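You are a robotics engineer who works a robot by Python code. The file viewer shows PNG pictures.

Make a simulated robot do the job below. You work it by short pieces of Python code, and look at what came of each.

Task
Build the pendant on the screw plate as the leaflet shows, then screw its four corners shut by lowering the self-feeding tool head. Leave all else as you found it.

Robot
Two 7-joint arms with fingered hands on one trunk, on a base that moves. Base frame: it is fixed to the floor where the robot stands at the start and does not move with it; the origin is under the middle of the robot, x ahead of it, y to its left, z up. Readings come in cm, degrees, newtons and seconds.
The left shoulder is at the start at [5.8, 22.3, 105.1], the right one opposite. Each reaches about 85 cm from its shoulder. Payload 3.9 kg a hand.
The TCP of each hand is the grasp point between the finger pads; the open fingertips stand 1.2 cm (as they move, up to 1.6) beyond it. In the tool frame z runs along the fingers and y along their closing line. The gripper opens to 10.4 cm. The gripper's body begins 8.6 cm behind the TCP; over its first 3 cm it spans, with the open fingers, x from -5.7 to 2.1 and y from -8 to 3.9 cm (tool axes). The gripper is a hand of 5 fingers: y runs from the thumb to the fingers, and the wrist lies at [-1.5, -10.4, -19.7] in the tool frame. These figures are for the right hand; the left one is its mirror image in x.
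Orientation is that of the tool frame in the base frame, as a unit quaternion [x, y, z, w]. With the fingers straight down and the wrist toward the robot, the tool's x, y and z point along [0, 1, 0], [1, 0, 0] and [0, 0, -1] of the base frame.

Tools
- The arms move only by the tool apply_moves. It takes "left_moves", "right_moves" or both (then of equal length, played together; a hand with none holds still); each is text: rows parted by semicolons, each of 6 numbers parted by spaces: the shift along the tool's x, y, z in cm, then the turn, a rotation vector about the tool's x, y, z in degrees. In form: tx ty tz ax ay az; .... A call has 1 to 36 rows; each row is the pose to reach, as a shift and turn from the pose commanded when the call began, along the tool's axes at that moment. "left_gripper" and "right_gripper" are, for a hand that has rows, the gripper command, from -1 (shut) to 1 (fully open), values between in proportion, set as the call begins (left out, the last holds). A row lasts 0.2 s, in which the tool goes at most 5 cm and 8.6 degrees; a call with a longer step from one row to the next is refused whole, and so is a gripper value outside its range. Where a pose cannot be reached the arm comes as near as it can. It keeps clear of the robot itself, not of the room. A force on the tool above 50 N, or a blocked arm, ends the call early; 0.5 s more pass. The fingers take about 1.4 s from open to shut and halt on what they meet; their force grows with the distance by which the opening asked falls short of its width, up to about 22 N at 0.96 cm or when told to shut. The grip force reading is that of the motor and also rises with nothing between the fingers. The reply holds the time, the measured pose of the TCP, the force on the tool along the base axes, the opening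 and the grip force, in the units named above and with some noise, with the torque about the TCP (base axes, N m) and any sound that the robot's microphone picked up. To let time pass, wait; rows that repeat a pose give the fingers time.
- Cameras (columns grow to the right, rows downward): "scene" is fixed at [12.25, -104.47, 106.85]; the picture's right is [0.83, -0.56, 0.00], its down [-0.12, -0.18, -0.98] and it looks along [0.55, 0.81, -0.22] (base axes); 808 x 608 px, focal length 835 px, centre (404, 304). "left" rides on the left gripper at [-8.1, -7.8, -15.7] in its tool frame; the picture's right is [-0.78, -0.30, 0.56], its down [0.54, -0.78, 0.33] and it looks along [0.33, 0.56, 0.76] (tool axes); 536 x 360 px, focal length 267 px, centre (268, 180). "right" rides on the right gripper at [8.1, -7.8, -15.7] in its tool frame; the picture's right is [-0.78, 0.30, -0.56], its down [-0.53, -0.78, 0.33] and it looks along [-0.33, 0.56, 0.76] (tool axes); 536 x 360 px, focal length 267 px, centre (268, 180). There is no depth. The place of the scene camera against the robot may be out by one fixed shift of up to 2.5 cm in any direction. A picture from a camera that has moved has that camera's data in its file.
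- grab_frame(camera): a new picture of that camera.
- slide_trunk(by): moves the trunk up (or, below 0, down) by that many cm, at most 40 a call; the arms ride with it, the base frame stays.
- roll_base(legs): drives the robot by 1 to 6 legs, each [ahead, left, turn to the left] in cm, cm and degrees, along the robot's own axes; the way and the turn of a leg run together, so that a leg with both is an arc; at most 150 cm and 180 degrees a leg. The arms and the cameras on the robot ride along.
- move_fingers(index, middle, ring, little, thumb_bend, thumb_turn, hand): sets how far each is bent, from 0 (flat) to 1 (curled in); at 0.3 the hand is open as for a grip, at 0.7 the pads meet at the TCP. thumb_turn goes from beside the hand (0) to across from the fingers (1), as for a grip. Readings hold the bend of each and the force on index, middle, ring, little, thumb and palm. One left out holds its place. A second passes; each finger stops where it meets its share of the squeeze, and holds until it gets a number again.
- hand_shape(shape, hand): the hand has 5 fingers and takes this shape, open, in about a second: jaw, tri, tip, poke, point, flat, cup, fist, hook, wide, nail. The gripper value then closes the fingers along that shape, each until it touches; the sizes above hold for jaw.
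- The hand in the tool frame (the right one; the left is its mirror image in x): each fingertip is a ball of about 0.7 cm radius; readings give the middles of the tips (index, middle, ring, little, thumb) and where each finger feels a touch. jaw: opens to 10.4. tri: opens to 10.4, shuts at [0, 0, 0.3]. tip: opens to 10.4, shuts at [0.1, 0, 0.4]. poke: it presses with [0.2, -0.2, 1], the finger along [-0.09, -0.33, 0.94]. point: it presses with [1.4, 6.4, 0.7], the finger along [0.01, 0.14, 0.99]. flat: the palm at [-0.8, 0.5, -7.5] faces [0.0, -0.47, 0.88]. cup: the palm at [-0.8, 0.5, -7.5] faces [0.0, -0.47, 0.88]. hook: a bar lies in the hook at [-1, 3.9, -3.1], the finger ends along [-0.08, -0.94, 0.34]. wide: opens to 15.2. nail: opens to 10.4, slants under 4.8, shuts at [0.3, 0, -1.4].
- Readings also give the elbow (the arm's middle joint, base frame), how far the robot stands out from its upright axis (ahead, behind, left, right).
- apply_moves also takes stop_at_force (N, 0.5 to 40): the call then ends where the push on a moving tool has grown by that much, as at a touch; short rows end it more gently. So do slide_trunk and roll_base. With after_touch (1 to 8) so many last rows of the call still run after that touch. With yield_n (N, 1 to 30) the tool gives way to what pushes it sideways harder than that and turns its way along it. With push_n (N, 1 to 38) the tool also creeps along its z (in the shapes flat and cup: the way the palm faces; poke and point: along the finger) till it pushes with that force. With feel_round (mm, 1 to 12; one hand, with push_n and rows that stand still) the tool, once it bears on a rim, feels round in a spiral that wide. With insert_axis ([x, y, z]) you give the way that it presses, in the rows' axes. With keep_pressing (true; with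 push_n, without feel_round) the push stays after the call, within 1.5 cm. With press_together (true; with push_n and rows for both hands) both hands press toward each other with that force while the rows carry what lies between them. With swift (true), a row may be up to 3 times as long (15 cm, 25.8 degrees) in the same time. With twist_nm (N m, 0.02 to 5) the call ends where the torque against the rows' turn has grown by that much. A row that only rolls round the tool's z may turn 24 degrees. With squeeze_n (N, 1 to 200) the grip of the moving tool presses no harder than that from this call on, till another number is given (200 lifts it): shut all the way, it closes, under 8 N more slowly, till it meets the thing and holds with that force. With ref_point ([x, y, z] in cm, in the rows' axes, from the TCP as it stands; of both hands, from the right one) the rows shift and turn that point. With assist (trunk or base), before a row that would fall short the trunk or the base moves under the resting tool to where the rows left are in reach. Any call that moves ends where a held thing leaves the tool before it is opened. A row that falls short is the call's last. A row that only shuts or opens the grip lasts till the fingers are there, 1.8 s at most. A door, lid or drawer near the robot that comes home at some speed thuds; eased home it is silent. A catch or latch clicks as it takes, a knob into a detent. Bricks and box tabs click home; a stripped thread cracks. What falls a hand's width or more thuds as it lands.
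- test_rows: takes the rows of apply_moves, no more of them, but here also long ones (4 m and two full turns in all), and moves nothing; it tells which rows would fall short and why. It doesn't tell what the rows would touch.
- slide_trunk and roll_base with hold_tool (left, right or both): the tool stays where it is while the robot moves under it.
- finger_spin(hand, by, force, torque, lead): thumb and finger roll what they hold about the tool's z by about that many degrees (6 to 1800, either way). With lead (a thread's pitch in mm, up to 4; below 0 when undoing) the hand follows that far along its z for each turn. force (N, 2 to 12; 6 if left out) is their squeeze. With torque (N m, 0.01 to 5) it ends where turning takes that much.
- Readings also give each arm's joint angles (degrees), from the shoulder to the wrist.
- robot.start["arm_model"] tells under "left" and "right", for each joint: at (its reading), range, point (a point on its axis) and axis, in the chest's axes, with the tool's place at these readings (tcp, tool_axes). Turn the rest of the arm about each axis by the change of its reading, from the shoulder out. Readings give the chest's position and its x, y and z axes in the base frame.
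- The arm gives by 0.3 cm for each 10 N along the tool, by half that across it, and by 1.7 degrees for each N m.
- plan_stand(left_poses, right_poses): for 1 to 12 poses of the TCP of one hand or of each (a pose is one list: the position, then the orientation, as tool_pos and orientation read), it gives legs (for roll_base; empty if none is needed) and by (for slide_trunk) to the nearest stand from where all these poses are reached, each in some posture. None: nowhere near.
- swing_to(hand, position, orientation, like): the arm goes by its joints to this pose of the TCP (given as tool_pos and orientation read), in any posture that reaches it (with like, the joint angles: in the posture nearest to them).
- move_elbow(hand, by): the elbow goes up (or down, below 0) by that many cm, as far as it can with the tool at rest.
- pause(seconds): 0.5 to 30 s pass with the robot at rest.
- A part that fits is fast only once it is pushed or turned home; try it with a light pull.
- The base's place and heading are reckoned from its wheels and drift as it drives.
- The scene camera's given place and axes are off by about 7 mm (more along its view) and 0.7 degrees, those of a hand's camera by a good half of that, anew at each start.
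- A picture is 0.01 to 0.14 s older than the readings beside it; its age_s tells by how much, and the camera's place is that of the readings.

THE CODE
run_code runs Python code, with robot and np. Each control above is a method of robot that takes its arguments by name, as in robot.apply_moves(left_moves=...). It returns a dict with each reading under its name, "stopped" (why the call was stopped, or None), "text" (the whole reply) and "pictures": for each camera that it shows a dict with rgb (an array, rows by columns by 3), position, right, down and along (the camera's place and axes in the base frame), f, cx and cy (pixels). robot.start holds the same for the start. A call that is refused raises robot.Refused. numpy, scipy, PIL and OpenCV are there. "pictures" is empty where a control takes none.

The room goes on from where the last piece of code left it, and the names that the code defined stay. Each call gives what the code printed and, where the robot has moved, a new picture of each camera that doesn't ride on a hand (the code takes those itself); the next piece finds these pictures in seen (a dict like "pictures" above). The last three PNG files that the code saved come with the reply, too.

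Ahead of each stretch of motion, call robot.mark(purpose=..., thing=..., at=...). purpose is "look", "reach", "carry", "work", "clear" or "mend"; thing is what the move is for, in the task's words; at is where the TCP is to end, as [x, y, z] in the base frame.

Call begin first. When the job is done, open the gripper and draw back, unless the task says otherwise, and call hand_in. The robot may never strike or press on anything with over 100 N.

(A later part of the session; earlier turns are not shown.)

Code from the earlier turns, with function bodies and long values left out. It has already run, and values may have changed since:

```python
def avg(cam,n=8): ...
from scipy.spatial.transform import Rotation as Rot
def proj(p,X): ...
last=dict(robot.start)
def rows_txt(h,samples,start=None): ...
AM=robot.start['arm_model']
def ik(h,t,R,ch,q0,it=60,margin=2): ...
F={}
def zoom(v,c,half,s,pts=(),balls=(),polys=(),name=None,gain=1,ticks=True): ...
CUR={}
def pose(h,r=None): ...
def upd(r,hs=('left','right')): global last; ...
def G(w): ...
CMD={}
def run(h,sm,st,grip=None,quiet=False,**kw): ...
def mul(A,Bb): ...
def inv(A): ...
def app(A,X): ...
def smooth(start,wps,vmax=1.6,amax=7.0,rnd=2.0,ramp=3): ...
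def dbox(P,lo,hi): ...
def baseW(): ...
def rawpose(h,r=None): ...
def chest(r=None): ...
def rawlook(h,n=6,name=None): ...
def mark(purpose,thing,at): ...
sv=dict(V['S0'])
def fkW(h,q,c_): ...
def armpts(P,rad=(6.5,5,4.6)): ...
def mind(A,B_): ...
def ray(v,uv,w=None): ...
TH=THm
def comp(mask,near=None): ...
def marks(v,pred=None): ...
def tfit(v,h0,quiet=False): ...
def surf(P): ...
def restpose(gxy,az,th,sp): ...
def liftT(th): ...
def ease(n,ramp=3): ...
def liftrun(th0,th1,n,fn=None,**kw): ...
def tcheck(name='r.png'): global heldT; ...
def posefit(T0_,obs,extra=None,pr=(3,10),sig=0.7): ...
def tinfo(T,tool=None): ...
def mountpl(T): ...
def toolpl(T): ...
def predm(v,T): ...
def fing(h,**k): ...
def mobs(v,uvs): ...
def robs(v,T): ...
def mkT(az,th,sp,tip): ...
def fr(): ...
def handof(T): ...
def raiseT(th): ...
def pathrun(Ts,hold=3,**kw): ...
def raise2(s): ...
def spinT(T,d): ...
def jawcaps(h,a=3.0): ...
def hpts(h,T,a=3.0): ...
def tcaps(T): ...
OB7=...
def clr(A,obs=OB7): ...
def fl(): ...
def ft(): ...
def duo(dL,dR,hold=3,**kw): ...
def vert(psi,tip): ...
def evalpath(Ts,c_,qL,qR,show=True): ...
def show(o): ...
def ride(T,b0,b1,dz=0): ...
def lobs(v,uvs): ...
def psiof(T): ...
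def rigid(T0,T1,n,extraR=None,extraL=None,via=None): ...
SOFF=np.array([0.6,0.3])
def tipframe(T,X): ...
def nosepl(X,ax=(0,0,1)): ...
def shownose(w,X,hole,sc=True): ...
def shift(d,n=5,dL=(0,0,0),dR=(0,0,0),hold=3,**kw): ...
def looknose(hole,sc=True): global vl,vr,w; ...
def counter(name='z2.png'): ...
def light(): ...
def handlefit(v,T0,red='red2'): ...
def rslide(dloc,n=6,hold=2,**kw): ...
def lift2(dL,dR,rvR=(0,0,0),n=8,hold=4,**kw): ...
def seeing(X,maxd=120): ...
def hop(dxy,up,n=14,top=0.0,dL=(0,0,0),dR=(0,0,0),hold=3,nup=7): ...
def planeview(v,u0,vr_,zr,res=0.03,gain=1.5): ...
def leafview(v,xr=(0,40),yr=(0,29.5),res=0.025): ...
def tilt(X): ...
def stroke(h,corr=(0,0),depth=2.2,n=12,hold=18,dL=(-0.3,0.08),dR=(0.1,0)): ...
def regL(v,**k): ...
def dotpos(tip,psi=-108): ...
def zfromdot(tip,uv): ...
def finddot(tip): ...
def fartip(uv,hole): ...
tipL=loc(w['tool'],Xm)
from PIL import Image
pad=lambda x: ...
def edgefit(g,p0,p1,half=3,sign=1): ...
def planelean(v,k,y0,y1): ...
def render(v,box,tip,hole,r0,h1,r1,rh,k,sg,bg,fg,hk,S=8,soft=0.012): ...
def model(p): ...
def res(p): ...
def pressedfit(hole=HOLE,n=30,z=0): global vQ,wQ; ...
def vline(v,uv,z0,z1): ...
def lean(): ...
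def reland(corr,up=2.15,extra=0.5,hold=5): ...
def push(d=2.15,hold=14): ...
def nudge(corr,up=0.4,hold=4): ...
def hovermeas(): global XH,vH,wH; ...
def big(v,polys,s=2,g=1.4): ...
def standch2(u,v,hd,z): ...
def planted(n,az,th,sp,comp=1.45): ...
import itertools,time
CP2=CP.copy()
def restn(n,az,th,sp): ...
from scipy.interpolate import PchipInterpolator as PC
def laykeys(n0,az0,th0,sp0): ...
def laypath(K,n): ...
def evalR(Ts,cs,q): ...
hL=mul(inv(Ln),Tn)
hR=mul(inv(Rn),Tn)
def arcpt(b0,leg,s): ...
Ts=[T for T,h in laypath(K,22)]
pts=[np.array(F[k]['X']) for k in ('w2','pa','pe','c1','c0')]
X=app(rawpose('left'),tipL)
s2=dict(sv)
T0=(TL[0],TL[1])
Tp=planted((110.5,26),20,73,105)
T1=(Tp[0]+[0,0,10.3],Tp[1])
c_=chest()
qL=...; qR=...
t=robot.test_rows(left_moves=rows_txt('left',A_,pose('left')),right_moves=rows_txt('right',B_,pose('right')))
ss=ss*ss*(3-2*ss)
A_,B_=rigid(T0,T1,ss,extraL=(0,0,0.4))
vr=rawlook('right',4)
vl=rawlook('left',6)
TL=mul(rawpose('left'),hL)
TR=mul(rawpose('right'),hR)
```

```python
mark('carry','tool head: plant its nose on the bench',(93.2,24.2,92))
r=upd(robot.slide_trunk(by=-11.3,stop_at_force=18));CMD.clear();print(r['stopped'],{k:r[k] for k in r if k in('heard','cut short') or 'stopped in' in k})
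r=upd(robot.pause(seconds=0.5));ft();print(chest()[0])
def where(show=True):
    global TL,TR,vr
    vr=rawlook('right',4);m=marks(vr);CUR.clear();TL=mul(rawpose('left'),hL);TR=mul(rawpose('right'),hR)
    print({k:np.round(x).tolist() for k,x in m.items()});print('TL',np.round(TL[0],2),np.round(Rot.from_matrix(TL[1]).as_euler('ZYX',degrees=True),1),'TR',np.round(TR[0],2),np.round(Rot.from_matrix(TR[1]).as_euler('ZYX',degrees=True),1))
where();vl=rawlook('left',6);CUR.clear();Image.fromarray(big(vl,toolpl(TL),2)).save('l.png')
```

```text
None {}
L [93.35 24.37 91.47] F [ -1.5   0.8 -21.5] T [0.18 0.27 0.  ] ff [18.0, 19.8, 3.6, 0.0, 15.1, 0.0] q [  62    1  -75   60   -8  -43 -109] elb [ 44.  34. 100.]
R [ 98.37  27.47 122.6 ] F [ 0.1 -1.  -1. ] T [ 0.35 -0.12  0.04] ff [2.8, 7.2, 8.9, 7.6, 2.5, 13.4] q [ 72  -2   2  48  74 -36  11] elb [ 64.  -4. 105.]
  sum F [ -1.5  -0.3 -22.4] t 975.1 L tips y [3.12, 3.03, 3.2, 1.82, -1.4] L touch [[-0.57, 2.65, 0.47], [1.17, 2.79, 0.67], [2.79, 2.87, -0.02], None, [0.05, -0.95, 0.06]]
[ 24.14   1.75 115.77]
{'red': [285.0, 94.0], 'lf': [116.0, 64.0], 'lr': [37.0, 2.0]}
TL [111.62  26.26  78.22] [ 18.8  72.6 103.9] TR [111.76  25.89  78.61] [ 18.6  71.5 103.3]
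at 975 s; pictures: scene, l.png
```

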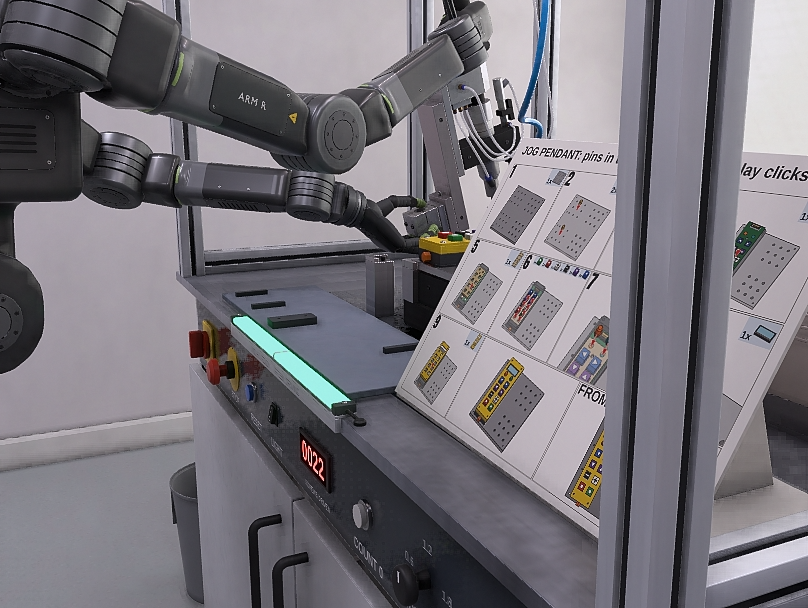

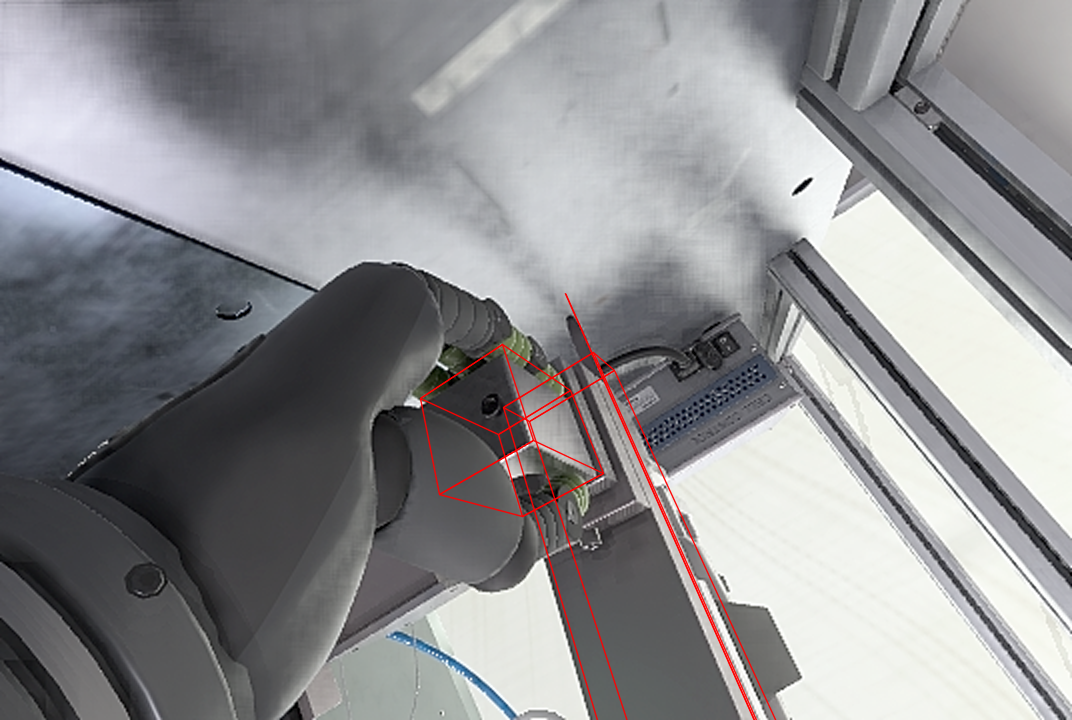

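```python
r=shift([0,0,0],n=7,dL=np.array([-0.35,-0.1,-2.0]),dR=np.array([0.25,0.1,-0.2]),hold=3);ft();where()
```

```text
L [93.35 23.92 90.78] F [ 5.1  1.7 -4.7] T [ 0.11 -0.02  0.05] ff [13.5, 10.1, 1.3, 0.1, 19.1, 0.1] q [  61    0  -75   57  -12  -41 -107] elb [44. 33. 99.]
R [ 98.23  27.65 122.35] F [-6.9 -1.6 -4.4] T [ 0.49 -0.05 -0.24] ff [3.4, 7.8, 10.1, 6.5, 4.8, 10.1] q [ 72  -2   2  47  74 -35  10] elb [ 64.  -4. 106.]
  sum F [-1.8  0.1 -9.1] t 977.2 L tips y [2.82, 2.9, 2.99, 1.82, -1.71] L touch [[-0.58, 2.4, 0.48], [1.07, 2.42, 0.58], [2.79, 2.51, -0.05], None, [-0.03, -1.25, 0.2]]
{'red': [286.0, 94.0], 'lf': [115.0, 64.0], 'lr': [34.0, 1.0]}
TL [111.91  25.82  77.94] [ 17.8  71.3 102.8] TR [111.5   26.1   78.32] [ 18.8  71.6 104. ]
at 977 s; pictures: scene
```

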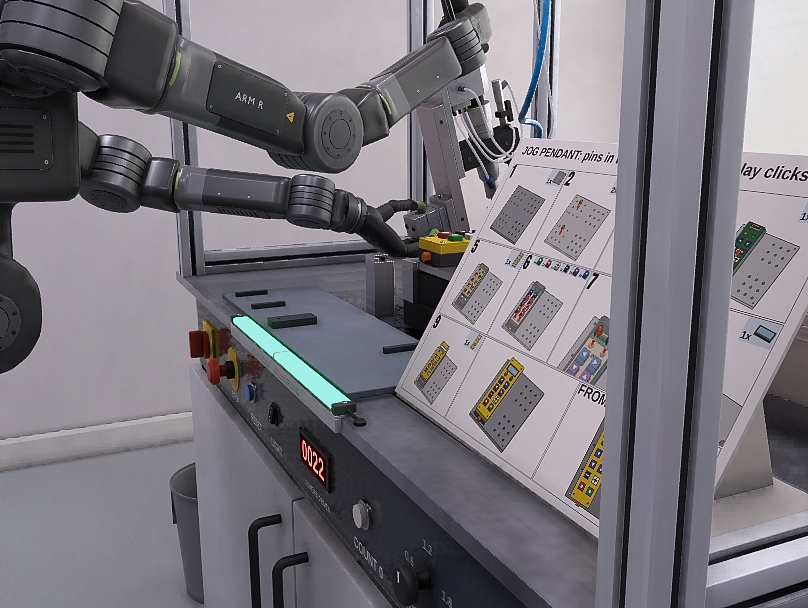

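```python
c_=chest();qL=np.array(last['left_joint angles']);qR=np.array(last['right_joint angles']);PR=fkW('right',qR,c_)[2];ARM_R=np.r_[armpts(PR),hpts('right',rawpose('right'),1)]
L0_=rawpose('left');zh=L0_[1][:,2];d=np.r_[zh[:2],0];d/=np.linalg.norm(d)
q1,e,P=ik('left',L0_[0]-7*d+[0,0,-0.9],L0_[1],c_,qL);print(np.round(q1))
for qp in ([0,20,-40,95,-12,-41,-107],[-10,20,-20,90,-12,-41,-107],[-10,15,-10,80,-12,-30,-107],[-20,15,-15,100,-12,-30,-100],[-15,18,-25,100,-20,-30,-100]):
    qp=np.array(qp,float);o=[]
    for s in np.linspace(0,1,21):
        q=q1+(qp-q1)*s;p,Q,P=fkW('left',q,c_);A=np.r_[hpts('left',(p,Q),3.5),armpts(P)];o.append((min(clr(A).items(),key=lambda x:x[1]),mind(A,ARM_R),p))
    print(qp,min((x[0] for x in o),key=lambda x:x[1]),min(x[1] for x in o),[np.round(o[i][2]).tolist() for i in (5,10,15,20)],np.round(P[3]),np.round(P[5]))
```

```text
[  55.    9.  -76.   78.  -15.  -52. -106.]
[   0.   20.  -40.   95.  -12.  -41. -107.] ('bench', -12.2) 13.9 [[81.0, 24.0, 82.0], [75.0, 26.0, 74.0], [68.0, 28.0, 68.0], [59.0, 30.0, 63.0]] [14. 33. 84.] [43. 25. 77.]
[ -10.   20.  -20.   90.  -12.  -41. -107.] ('bench', -12.3) 13.9 [[81.0, 27.0, 80.0], [73.0, 32.0, 71.0], [62.0, 38.0, 63.0], [48.0, 44.0, 57.0]] [10. 31. 85.] [37. 34. 73.]
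[ -10.   15.  -10.   80.  -12.  -30. -107.] ('bench', -12.5) 13.9 [[82.0, 28.0, 81.0], [75.0, 34.0, 71.0], [63.0, 41.0, 61.0], [46.0, 48.0, 54.0]] [10. 29. 84.] [36. 37. 70.]
[ -20.   15.  -15.  100.  -12.  -30. -100.] ('bench', -12.2) 13.9 [[81.0, 24.0, 81.0], [73.0, 27.0, 73.0], [62.0, 33.0, 65.0], [48.0, 39.0, 61.0]] [ 6. 27. 86.] [34. 30. 75.]
[ -15.   18.  -25.  100.  -20.  -30. -100.] ('bench', -12.2) 13.9 [[81.0, 24.0, 81.0], [73.0, 26.0, 74.0], [64.0, 30.0, 68.0], [53.0, 35.0, 63.0]] [ 7. 29. 85.] [36. 27. 76.]
at 977 s; pictures: none, as the robot has not moved
```

```python
Tcur=TR
for qp in ([15,20,-20,130,-12,-41,-107],[10,25,-15,135,-12,-41,-107],[15,25,-30,135,-12,-45,-107],[20,20,-25,135,-12,-55,-107],[10,20,-10,135,-12,-55,-107]):
    qp=np.array(qp,float);o=[]
    for s in np.linspace(0,1,21):
        q=q1+(qp-q1)*s;p,Q,P=fkW('left',q,c_);A=np.r_[hpts('left',(p,Q),3.5),armpts(P)];o.append((min(clr(A).items(),key=lambda x:x[1]),mind(A,ARM_R),p,mind(A,tcaps(Tcur)),clr(A)['upr'],Q))
    lay=min(mind(A,np.r_[tcaps(T),hpts('right',mul(T,inv(hR)),1)]) for T in Ts)
    print(qp,min((x[0] for x in o),key=lambda x:x[1]),'upr',min(x[4] for x in o),'R',min(x[1] for x in o),'tool',min(x[3] for x in o),'lay',lay,[np.round(o[i][2]).tolist() for i in (5,10,15,20)],np.round(P[3]),np.round(P[5]),round(np.degrees(Rot.from_matrix(o[0][5].T@Q).magnitude())))
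```

```text
[  15.   20.  -20.  130.  -12.  -41. -107.] ('bench', 0.5) upr 1.8 R 13.6 tool 1.6 lay 1.2 [[83.0, 23.0, 93.0], [79.0, 27.0, 98.0], [74.0, 33.0, 103.0], [66.0, 40.0, 108.0]] [22. 37. 86.] [ 45.  32. 104.] 52
[  10.   25.  -15.  135.  -12.  -41. -107.] ('upr', -1.9) upr -1.9 R 13.9 tool 1.6 lay 3.7 [[83.0, 24.0, 93.0], [78.0, 29.0, 98.0], [71.0, 36.0, 103.0], [62.0, 42.0, 109.0]] [18. 38. 86.] [ 42.  33. 104.] 50
[  15.   25.  -30.  135.  -12.  -45. -107.] ('bench', 0.5) upr 7.0 R 13.8 tool 1.6 lay -2.5 [[82.0, 22.0, 92.0], [78.0, 25.0, 96.0], [72.0, 29.0, 101.0], [65.0, 33.0, 107.0]] [21. 39. 86.] [ 43.  28. 103.] 45
[  20.   20.  -25.  135.  -12.  -55. -107.] ('bench', 0.5) upr 3.5 R 13.2 tool 1.6 lay 0.4 [[83.0, 23.0, 94.0], [79.0, 26.0, 99.0], [73.0, 32.0, 105.0], [65.0, 37.0, 110.0]] [24. 38. 86.] [ 45.  29. 107.] 50
[  10.   20.  -10.  135.  -12.  -55. -107.] ('upr', -2.4) upr -2.4 R 13.6 tool 1.6 lay 6.1 [[83.0, 25.0, 93.0], [78.0, 31.0, 97.0], [70.0, 40.0, 101.0], [60.0, 47.0, 106.0]] [19. 36. 85.] [ 42.  34. 105.] 56
at 977 s; pictures: none, as the robot has not moved
```

```python
K=laykeys((110.5,26),19,71.5,104);Ts=[T for T,h in laypath(K,15)];oR=evalR(Ts,[c_]*len(Ts),qR)
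SW=np.vstack([np.r_[tcaps(T)[::2],hpts('right',mul(T,inv(hR)),1)[::4],armpts(x[2])[::2]] for T,x in zip(Ts,oR)])
def bodyclr(A):
    Pl=(A[:,:3]-c_[0])@c_[1];return float((dbox(Pl,[-14,-16,-70],[15,16,35])-A[:,3]).min())
OB8=dict(OB7);OB8['bench']=([53,-60,60],[140,60,81.3])
def stateclr(q):
    p,Q,P=fkW('left',q,c_);H=hpts('left',(p,Q),3.5)[::2];A=np.r_[H,armpts(P)[4:]];return p,Q,P,A,H
rs=np.random.RandomState(1);res_=[];lo,hi=np.array(AM['left']['range']).T
for i in range(5000):
    qp=np.clip(np.array([rs.uniform(-40,60),rs.uniform(5,70),rs.uniform(-90,30),rs.uniform(90,138),q1[4]+rs.uniform(-50,50),rs.uniform(-105,20),q1[6]+rs.uniform(-30,50)]),lo+6,hi-6)
    p,Q,P,A,H=stateclr(qp)
    if p[0]>60 or min(clr(A,OB8).values())<5 or bodyclr(np.r_[H,armpts(P)[12:]])<5 or mind(A,SW)<9: continue
    ok=True;mc=99
    for s in np.linspace(0.1,0.9,9):
        p_,Q_,P_,A_,H_=stateclr(q1+(qp-q1)*s);m=min(min(clr(A_,OB8).values())+(2 if s<0.25 else 0),mind(A_,ARM_R)-3);mc=min(mc,m)
        if m<4: ok=False;break
    if ok: res_.append((np.abs(qp-q1).max()+0.3*np.abs(qp-q1).sum(),qp,p,P,mc,mind(A,SW)))
res_.sort(key=lambda a:a[0]);print(len(res_))
for x in res_[:10]: print(round(x[0]),np.round(x[1]),np.round(x[2]),np.round(x[3][3]),np.round(x[3][5]),round(x[4],1),x[5])
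```

```text
2
105 [ 59.  19. -32. 132. -58. -56. -96.] [ 50.  36. 144.] [ 39.  43. 100.] [ 46.  27. 124.] 4.8 14.0
122 [  55.   41.  -45.  138.  -59.  -40. -134.] [ 53.  25. 137.] [ 30.  51. 101.] [ 44.  30. 117.] 5.1 12.9
at 977 s; pictures: none, as the robot has not moved
```

```python
P2=L0_[0]-21*d+[0,3,3];qm=q1.copy()
for s in np.linspace(0,1,8): qm,e,P=ik('left',(L0_[0]-7*d)*(1-s)+P2*s,L0_[1],c_,qm)
print(np.round(P2),np.round(qm),e,np.round(P[3]),np.round(P[5]));p,Q,P,A,H=stateclr(qm);print(clr(A,OB8),bodyclr(np.r_[H,armpts(P)[12:]]))
res_=[];t0=time.time()
for i in range(30000):
    qp=np.clip(qm+np.array([rs.uniform(-70,25),rs.uniform(-15,45),rs.uniform(-30,80),rs.uniform(-20,40),rs.uniform(-50,50),rs.uniform(-35,90),rs.uniform(-15,15)]),lo+8,hi-8)
    p,Q,P=fkW('left',qp,c_)
    if p[0]>57 or p[2]<84 or p[2]>125: continue
    p,Q,P,A,H=stateclr(qp)
    if min(clr(A,OB8).values())<5 or bodyclr(np.r_[H,armpts(P)[12:]])<4 or mind(A,SW)<7: continue
    ok=True;mc=99
    for s in np.linspace(0.1,0.9,9):
        p_,Q_,P_,A_,H_=stateclr(qm+(qp-qm)*s);m=min(min(clr(A_,OB8).values()),mind(A_,ARM_R)-2);mc=min(mc,m)
        if m<3.5: ok=False;break
    if ok: res_.append((np.abs(qp-qm).max()+0.3*np.abs(qp-qm).sum(),qp,p,P,mc,mind(A,SW),bodyclr(np.r_[H,armpts(P)[12:]])))
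    if time.time()-t0>60: break
res_.sort(key=lambda a:a[0]);print(len(res_),i)
for x in res_[:10]: print(round(x[0]),np.round(x[1]),np.round(x[2]),np.round(x[3][3]),np.round(x[3][5]),round(x[4],1),x[5],round(x[6],1))
```

```text
[73. 24. 94.] [  49.   26.  -77.  115.  -16.  -71. -109.] 0.000132767662269336 [33. 44. 95.] [51. 20. 98.]
{'upr': 11.0, 'panel': 12.1, 'bench': 5.4, 'estop': 12.9, 'post2': 16.7, 'post3': 31.4, 'stand': 23.8, 'pend': 26.5} 10.073760104949482
59 29999
91 [  51.   64.  -88.  136.  -13.  -20. -121.] [56. 21. 94.] [ 18.  55. 105.] [37. 32. 98.] 4.4 7.4 7.9
104 [  34.   62.  -77.  136.  -32.  -13. -120.] [53. 17. 94.] [ 16.  53. 101.] [35. 31. 95.] 4.4 9.3 5.7
107 [  51.   64.  -93.  133.  -65.  -17. -111.] [54. 19. 96.] [ 18.  55. 105.] [37. 33. 95.] 6.2 7.0 8.4
110 [  38.   62.  -84.  136.  -42.  -11. -119.] [51. 15. 94.] [ 17.  53. 101.] [35. 30. 95.] 4.4 8.9 4.9
111 [  65.   63. -103.  136.  -14.  -11. -120.] [54. 18. 94.] [ 20.  55. 107.] [38. 32. 98.] 4.6 9.2 8.2
113 [  41.   69.  -84.  136.  -41.  -10. -119.] [52. 20. 93.] [ 14.  54. 105.] [34. 34. 96.] 4.2 10.8 7.7
115 [  31.   64.  -82.  136.  -60.  -14. -121.] [50. 15. 93.] [ 14.  53. 101.] [33. 30. 93.] 3.6 10.7 4.1
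117 [  47.   67.  -85.  136.  -42.   -4. -111.] [52. 17. 96.] [ 16.  55. 105.] [36. 33. 97.] 6.0 8.7 8.2
118 [  63.   64. -105.  136.  -18.   -6.  -98.] [52. 17. 92.] [ 20.  55. 107.] [37. 32. 97.] 3.9 10.3 7.4
120 [  46.   62.  -89.  136.  -43.   -3. -102.] [51. 14. 95.] [ 18.  54. 103.] [36. 31. 96.] 5.9 8.5 5.8
at 977 s; pictures: none, as the robot has not moved
```

```python
qp=np.array([48,62,-88,134,-22,-16,-117.]);pp,Qp,_=fkW('left',qp,c_);pm,Qm,_=fkW('left',(qm+qp)/2,c_);print(np.round(pp),np.round(pm))
st=pose('left');P1=st[0]-5.6*zh+[0,0,0.3]
wps=[(P1,st[1]),(P1-4*d+[0,0.5,1.5],st[1]),(P2,st[1]),(pm,Qm),(pp,Qp)]
sm=[st]*3+smooth(st,wps,vmax=2.4,amax=7.0,rnd=1.2,ramp=4);print(len(sm))
qq=qL.copy();mn=[]
for p_,Q_ in sm:
    qq,e,P=ik('left',p_,Q_,c_,qq);A=np.r_[hpts('left',(p_,Q_),3.6),armpts(P)];mn.append((round(e,1),min(clr(A,OB8).items(),key=lambda x:x[1]),mind(A,ARM_R)))
print(mn[3::3]);t=robot.test_rows(left_moves=rows_txt('left',sm,st));print(t['text'][:300])
if 'every row is in reach' in t['text'] and len(sm)<=36:
    mark('clear','tool head: left hand lets go',tuple(pp))
    r=run('left',sm,st,grip=G(7.2));r=upd(robot.pause(seconds=0.5));ft();where()
```

```text
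[56. 19. 93.] [67. 22. 93.]
24
[(np.float64(0.0), ('bench', 2.2), 13.8), (np.float64(0.0), ('bench', 1.1), 14.1), (np.float64(0.0), ('bench', 3.2), 14.2), (np.float64(0.0), ('bench', 4.9), 16.1), (np.float64(0.0), ('bench', 4.8), 19.4), (np.float64(0.0), ('bench', 4.4), 18.9), (np.float64(0.0), ('bench', 4.4), 18.9)]
every row is in reach
left fingertips at the last pose, as now bent (base frame): [[58.9, 9.8, 90.4], [57.8, 8.6, 90.0], [56.2, 8.0, 89.4], [54.0, 8.1, 89.9], [56.8, 10.3, 94.3]]
left t=985.7 [55.48 19.08 92.87] ypr [ -14.89  -67.62 -153.27] F [-0.46  0.33 -0.9 ] T [ 0.02  0.   -0.01] w 7.11 g 0.0 ff [0.0, 0.0, 0.0, 0.1, 0.1, 0.0] q [46.9, 61.7, -88.2, 133.1, -25.6, -15.6, -114.0] elb [ 17.59  54.16 103.25]
L [55.48 19.08 92.86] F [-0.1 -0.5 -0.3] T [-0.01 -0.03  0.01] ff [0.0, 0.1, 0.1, 0.0, 0.0, 0.0] q [  47   62  -88  133  -26  -16 -114] elb [ 18.  54. 103.]
R [ 98.2   27.82 122.32] F [-7.3 -1.5 -6.3] T [ 0.61 -0.07 -0.36] ff [3.4, 7.5, 9.2, 6.3, 6.0, 9.4] q [ 72  -2   2  46  75 -35   9] elb [ 64.  -4. 105.]
  sum F [-7.3 -2.  -6.6] t 986.2 L tips y [4.2, 4.29, 4.44, 4.5, -4.43] L touch [[-0.58, 2.4, 0.48], [1.07, 2.42, 0.58], [2.79, 2.51, -0.05], None, [-0.03, -1.25, 0.2]]
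{'red': [285.0, 95.0], 'lf': [115.0, 66.0], 'lr': [30.0, 1.0]}
TL [70.72  7.45 80.81] [-14.1  66.9 120. ] TR [111.57  26.1   78.33] [ 18.   71.5 103.2]
at 986 s; pictures: scene
```

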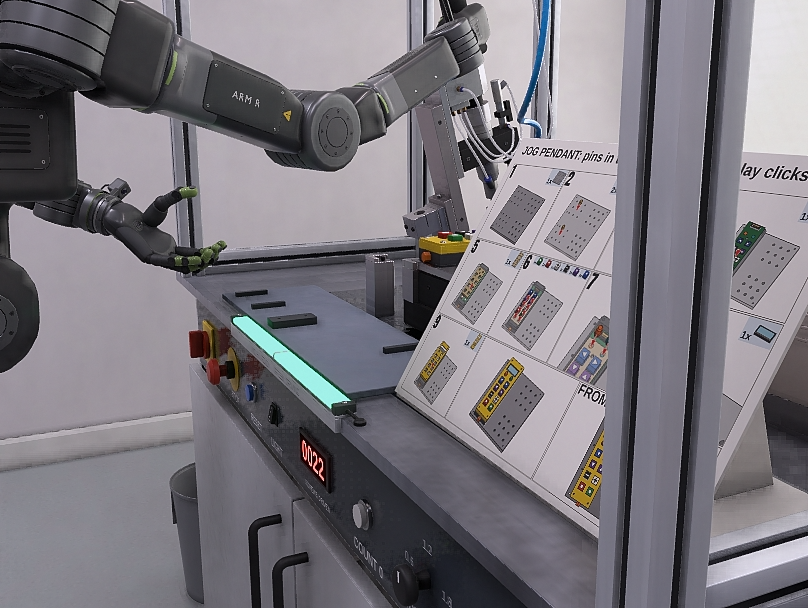

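```python
c_=chest();qR=np.array(last['right_joint angles'])
n0=app(TR,CP2[0]);print(n0)
K=laykeys(n0[:2],18,71.5,103.2);print(np.round(K,1))
Ts=[T for T,h in laypath(K,15)];oR=evalR(Ts,[c_]*len(Ts),qR)
LH=np.r_[hpts('left',rawpose('left'),3.6),armpts(fkW('left',np.array(last['left_joint angles']),c_)[2])]
for T,x in zip(Ts,oR):
    H=mul(T,inv(hR));A=np.r_[tcaps(T),hpts('right',H,1),armpts(x[2])]
    print(np.round(H[0]),np.round(x[0]),round(x[1],1),np.round(x[2][3]),x[3],'RT',x[4],'leaf',x[5],'left',mind(A,LH),'upr',clr(tcaps(T))['upr'])
vl=rawlook('left',6);CUR.clear();Image.fromarray(big(vl,toolpl(TR)+toolpl(TH),3)).save('l.png')
```

```text
[111.12  25.95  79.75]
[[111.1  26.   18.   71.5 103.2]
 [111.1  26.   18.   63.   80. ]
 [111.1  26.   16.   52.   58. ]
 [112.   26.1  11.   42.   40. ]
 [115.6  26.8   6.   30.   24. ]
 [119.1  27.5  -2.   17.   10. ]
 [121.2  27.9  -7.    7.    3. ]
 [121.7  28.   -8.    2.5   1. ]]
[ 98.  28. 123.] [ 73.  -2.   2.  44.  75. -35.   8.] 0.0 [ 64.  -4. 106.] ('pend', 12.2) RT 10.3 leaf 29.6 left 19.5 upr 34.2
[ 94.  27. 121.] [ 71.   0.   3.  46.  83. -48.   0.] 0.0 [ 64.  -5. 105.] ('pend', 11.0) RT 9.3 leaf 28.2 left 20.4 upr 35.2
[ 90.  26. 119.] [ 69.   2.   2.  48.  88. -60.  -5.] 0.0 [ 65.  -6. 104.] ('pend', 9.8) RT 8.3 leaf 26.9 left 21.2 upr 33.4
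[ 86.  24. 117.] [ 67.   4.   1.  52.  91. -71. -10.] 0.0 [ 64.  -7. 103.] ('pend', 8.7) RT 7.5 leaf 25.7 left 21.2 upr 31.1
[ 82.  23. 113.] [ 63.   5.  -2.  57.  92. -79. -14.] 0.0 [ 64.  -8. 101.] ('pend', 7.7) RT 6.9 leaf 24.7 left 20.8 upr 28.9
[ 79.  23. 110.] [ 61.   5.  -5.  62.  91. -83. -16.] 0.0 [ 63.  -8. 100.] ('pend', 7.3) RT 6.7 leaf 24.2 left 20.5 upr 26.7
[ 76.  24. 107.] [ 59.   5.  -9.  65.  88. -85. -19.] 0.0 [63. -9. 99.] ('pend', 7.2) RT 6.7 leaf 24.0 left 20.1 upr 24.2
[ 75.  25. 104.] [ 58.   5. -13.  66.  84. -86. -23.] 0.0 [63. -9. 99.] ('pend', 7.2) RT 6.9 leaf 24.0 left 19.6 upr 22.1
[75. 26. 99.] [ 58.   5. -18.  65.  79. -85. -28.] 0.0 [62. -8. 99.] ('pend', 7.3) RT 7.3 leaf 24.4 left 14.5 upr 19.5
[75. 28. 94.] [ 58.   3. -24.  62.  72. -81. -32.] 0.0 [62. -7. 98.] ('post2', 7.6) RT 8.0 leaf 25.7 left 9.8 upr 15.5
[75. 31. 89.] [ 58.  -1. -30.  56.  64. -75. -34.] 0.0 [61. -5. 99.] ('post2', 7.5) RT 8.7 leaf 27.8 left 9.5 upr 11.1
[76. 33. 84.] [ 60.  -5. -34.  47.  58. -68. -36.] 0.0 [60. -3. 99.] ('post2', 7.7) RT 9.4 leaf 30.1 left 10.7 upr 7.7
[77. 35. 81.] [ 62.  -8. -36.  38.  54. -61. -38.] 0.0 [ 60.  -0. 100.] ('post2', 8.6) RT 10.0 leaf 32.2 left 10.6 upr 5.5
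[78. 35. 79.] [ 63. -10. -37.  32.  52. -57. -40.] 0.0 [ 59.   1. 101.] ('post2', 9.1) RT 10.4 leaf 33.3 left 9.5 upr 4.8
[78. 35. 78.] [ 63. -12. -38.  29.  51. -55. -41.] 0.0 [ 59.   1. 101.] ('post2', 9.5) RT 10.6 leaf 33.9 left 8.9 upr 4.4
at 986 s; pictures: l.png
```

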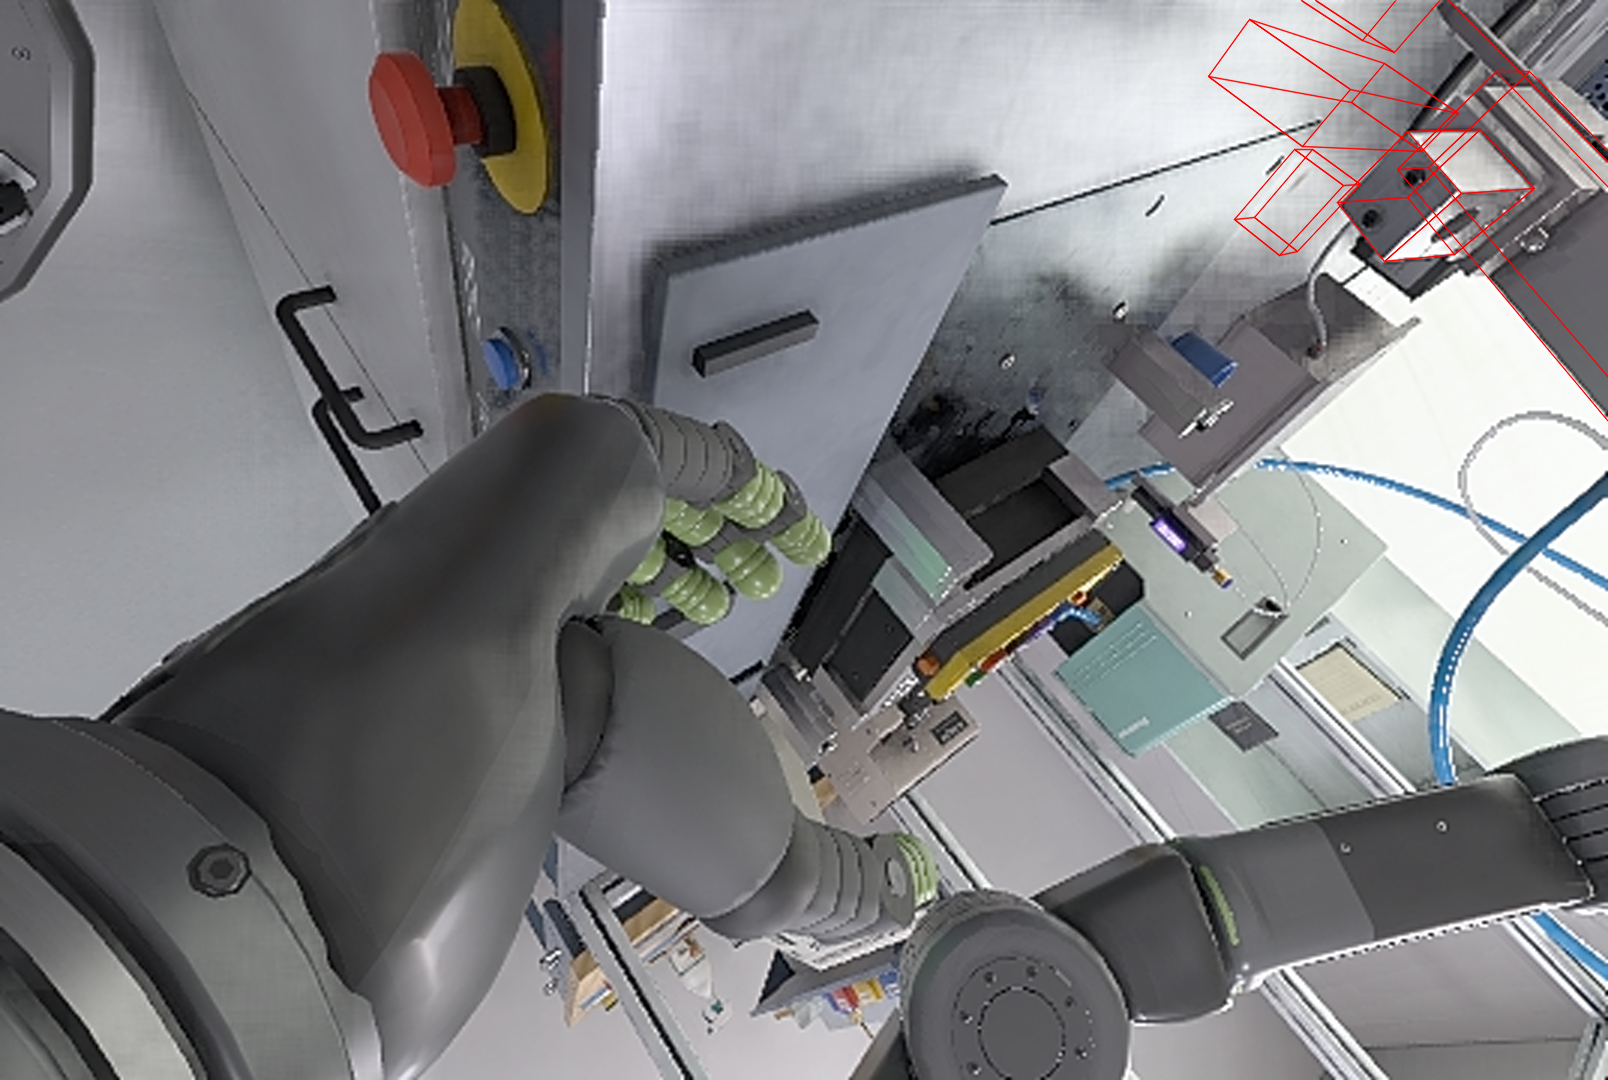

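```python
fK=PC(np.arange(len(K)),K)
def Tk(s): k=fK(s);return restn(k[:2],*k[2:])[0]
SC=[0.0]
def lay(s1,n,hold=3,**kw):
    s0=SC[0];e=np.linspace(0,1,n+1)[1:];e=0.3*e+0.7*e*e*(3-2*e)
    H0=mul(Tk(s0),inv(hR));sm=[mul(Tk(s0+(s1-s0)*x),inv(hR)) for x in e];sm+=[sm[-1]]*hold
    r=upd(robot.apply_moves(right_moves=rows_txt('right',sm,H0),**kw));CMD.clear();SC[0]=s1
    print(r['stopped'],{k:r[k] for k in r if k in('heard','cut short') or 'stopped in' in k or 'reach' in k});print('planned hand',np.round(sm[-1][0],2),np.round(fK(s1),1));return r
def see():
    global vl
    where();print(last['right_bend']);vl=rawlook('left',6);CUR.clear();a=big(vl,toolpl(TR),3);Image.fromarray(a[:700,800:]).save('l.png');Image.fromarray(big(vr,[],2,g=1.6)).save('r.png')
mark('carry','tool head: lay it down where it was',(82,23,113))
r=lay(2.0,20);ft();see()
```

```text
None {}
planned hand [ 81.61  23.5  113.44] [111.1  26.   16.   52.   58. ]
L [55.52 19.08 92.84] F [ 0.5 -0.   0.1] T [-0.02 -0.    0.03] ff [0.0, 0.0, 0.1, 0.0, 0.0, 0.0] q [  47   62  -88  133  -26  -16 -114] elb [ 18.  54. 103.]
R [ 81.72  23.32 112.75] F [ -4.2   0.7 -10.4] T [ 0.97  0.1  -0.39] ff [2.8, 8.2, 6.2, 7.4, 12.1, 6.5] q [ 61   4   0  60  91 -78 -13] elb [ 63.  -8. 100.]
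  sum F [ -3.7   0.7 -10.3] t 990.8 L tips y [4.2, 4.29, 4.44, 4.5, -4.43] L touch [[-0.58, 2.4, 0.48], [1.07, 2.42, 0.58], [2.79, 2.51, -0.05], None, [-0.03, -1.25, 0.2]]
{'red': [285.0, 97.0], 'lf': [112.0, 76.0], 'lr': [10.0, 1.0]}
TL [70.73  7.41 80.79] [-14.2  66.8 120. ] TR [111.8   26.32  78.06] [16.8 52.3 59.6]
[0.92, 0.92, 0.92, 0.8, 0.99, 1.0]
at 991 s; pictures: scene, l.png, r.png
```

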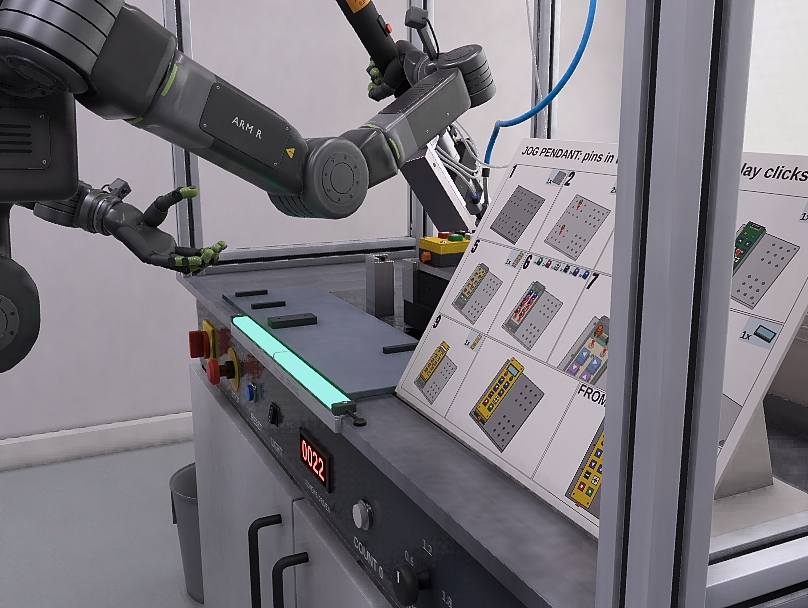

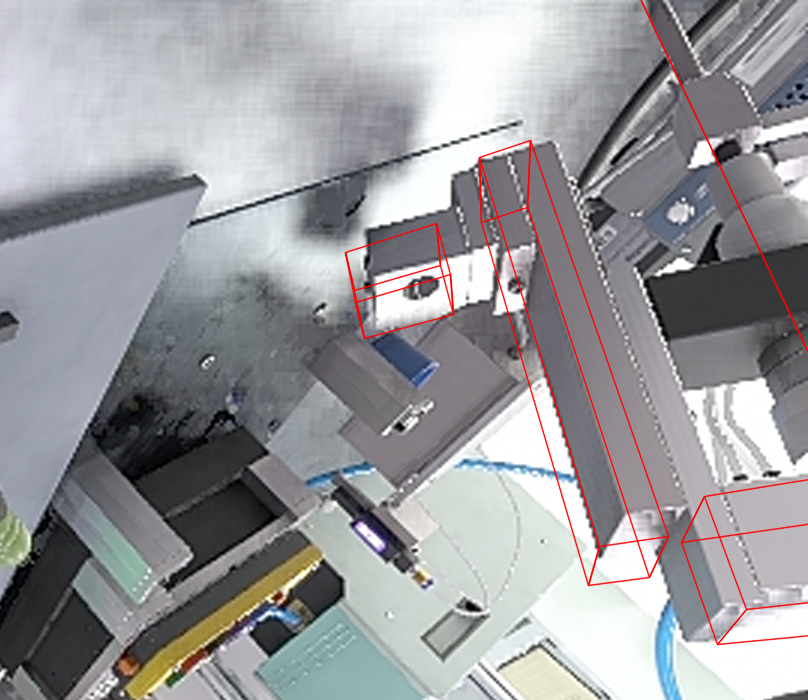

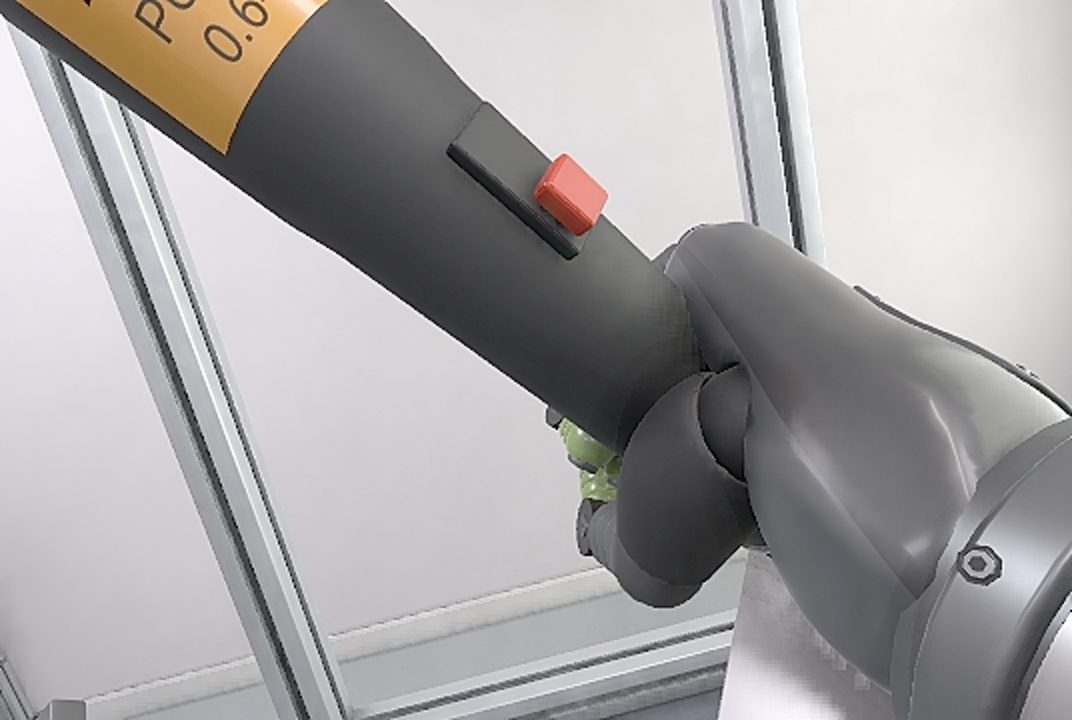

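```python
r=lay(4.3,22,stop_at_force=30);ft();see()
```

```text
None {}
planned hand [74.56 27.28 95.88] [116.7  27.    3.8  26.1  19.4]
L [55.49 19.16 92.65] F [0.4 0.3 0. ] T [ 0.04 -0.01  0.  ] ff [0.1, 0.0, 0.0, 0.0, 0.1, 0.1] q [  47   62  -88  133  -26  -16 -114] elb [ 18.  54. 103.]
R [74.31 26.84 95.12] F [ -5.8   2.  -17.6] T [0.32 0.42 0.25] ff [6.9, 10.4, 11.0, 10.6, 2.2, 5.0] q [ 59   9 -31  65  85 -78 -29] elb [ 63. -10.  99.]
  sum F [ -5.5   2.3 -17.6] t 1002.2 L tips y [4.2, 4.29, 4.44, 4.5, -4.43] L touch [[-0.58, 2.4, 0.48], [1.07, 2.42, 0.58], [2.79, 2.51, -0.05], None, [-0.03, -1.25, 0.2]]
{'red': [285.0, 91.0], 'lf': [114.0, 68.0], 'lr': [24.0, 1.0]}
TL [70.75  7.52 80.63] [-14.2  66.8 119.8] TR [117.4   27.28  79.  ] [ 4.5 27.4 18.9]
[0.92, 0.92, 0.92, 0.79, 0.99, 1.0]
at 1002 s; pictures: scene, l.png, r.png
```

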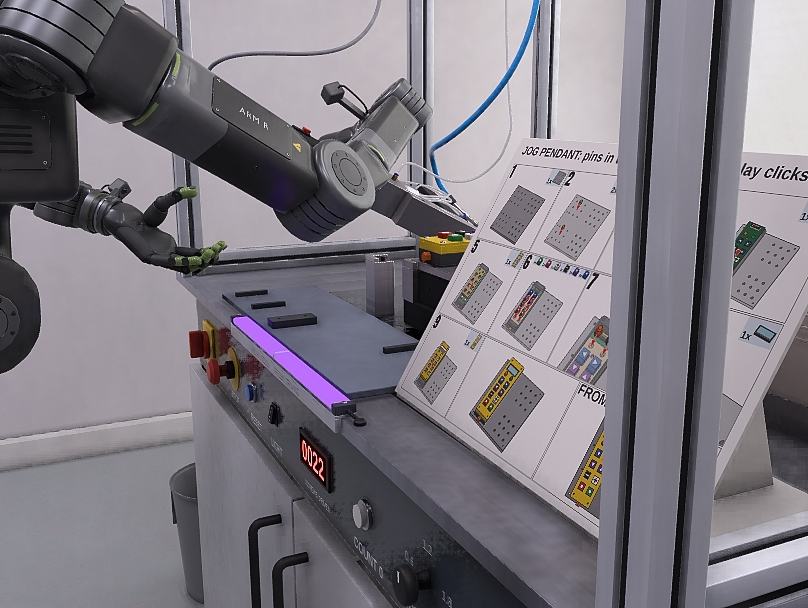

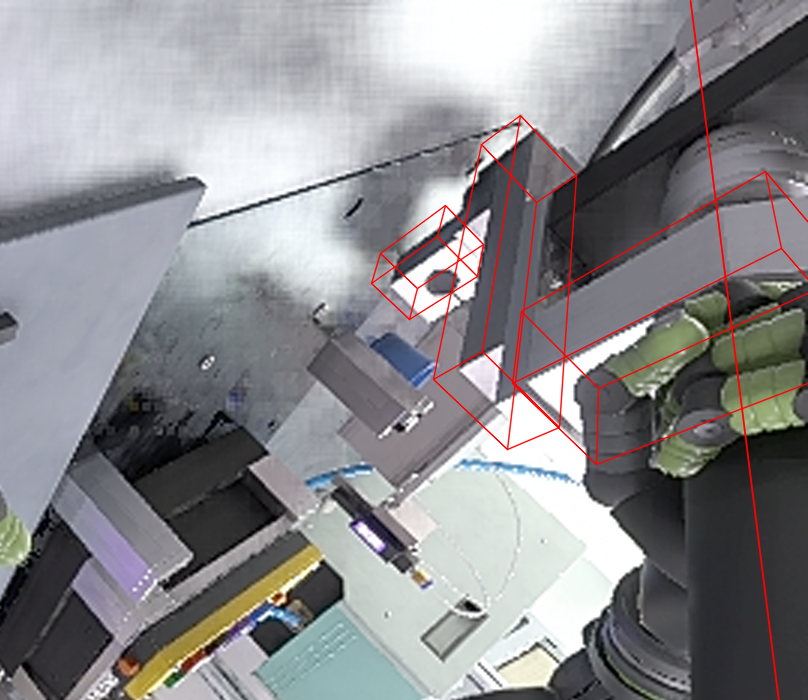

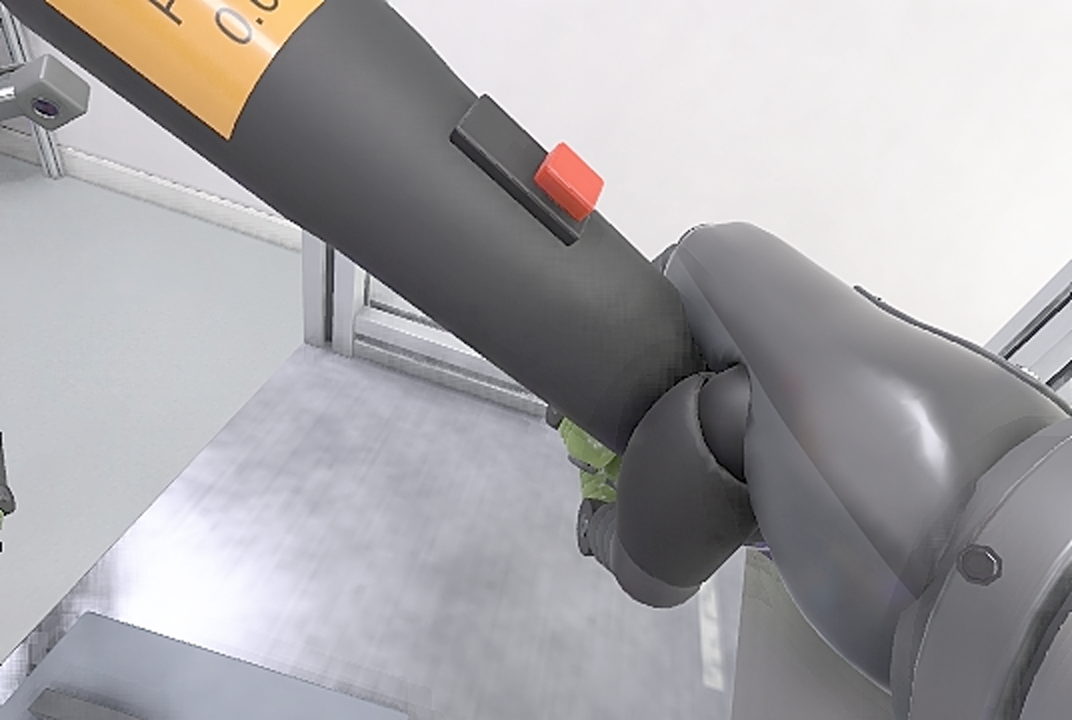

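```python
r=lay(6.0,20);ft();see()
Image.fromarray(big(vl,toolpl(TH),3)[:700,800:]).save('z.png')
```

```text
None {}
planned hand [77.17 34.65 81.13] [121.2  27.9  -7.    7.    3. ]
L [55.48 19.16 92.66] F [-0.2  0.1  0.1] T [0.05 0.02 0.  ] ff [0.1, 0.0, 0.0, 0.0, 0.0, 0.1] q [  47   62  -88  134  -26  -16 -114] elb [ 18.  54. 103.]
R [76.91 34.19 80.75] F [ -2.6   0.5 -19.4] T [-0.    0.53 -0.32] ff [7.1, 11.9, 19.2, 6.6, 0.5, 14.3] q [ 66  -2 -57  40  73 -56 -33] elb [ 62.  -3. 102.]
  sum F [ -2.8   0.6 -19.3] t 1007.1 L tips y [4.2, 4.29, 4.44, 4.5, -4.43] L touch [[-0.58, 2.4, 0.48], [1.07, 2.42, 0.58], [2.79, 2.51, -0.05], None, [-0.03, -1.25, 0.2]]
{'red': [289.0, 85.0], 'lf': [125.0, 54.0], 'lr': [63.0, 2.0]}
TL [70.7   7.49 80.61] [-14.2  66.8 120. ] TR [122.41  27.39  80.03] [-7.   8.6  2.2]
[0.91, 0.91, 0.92, 0.81, 0.99, 1.0]
at 1007 s; pictures: scene, l.png, r.png, z.png
```

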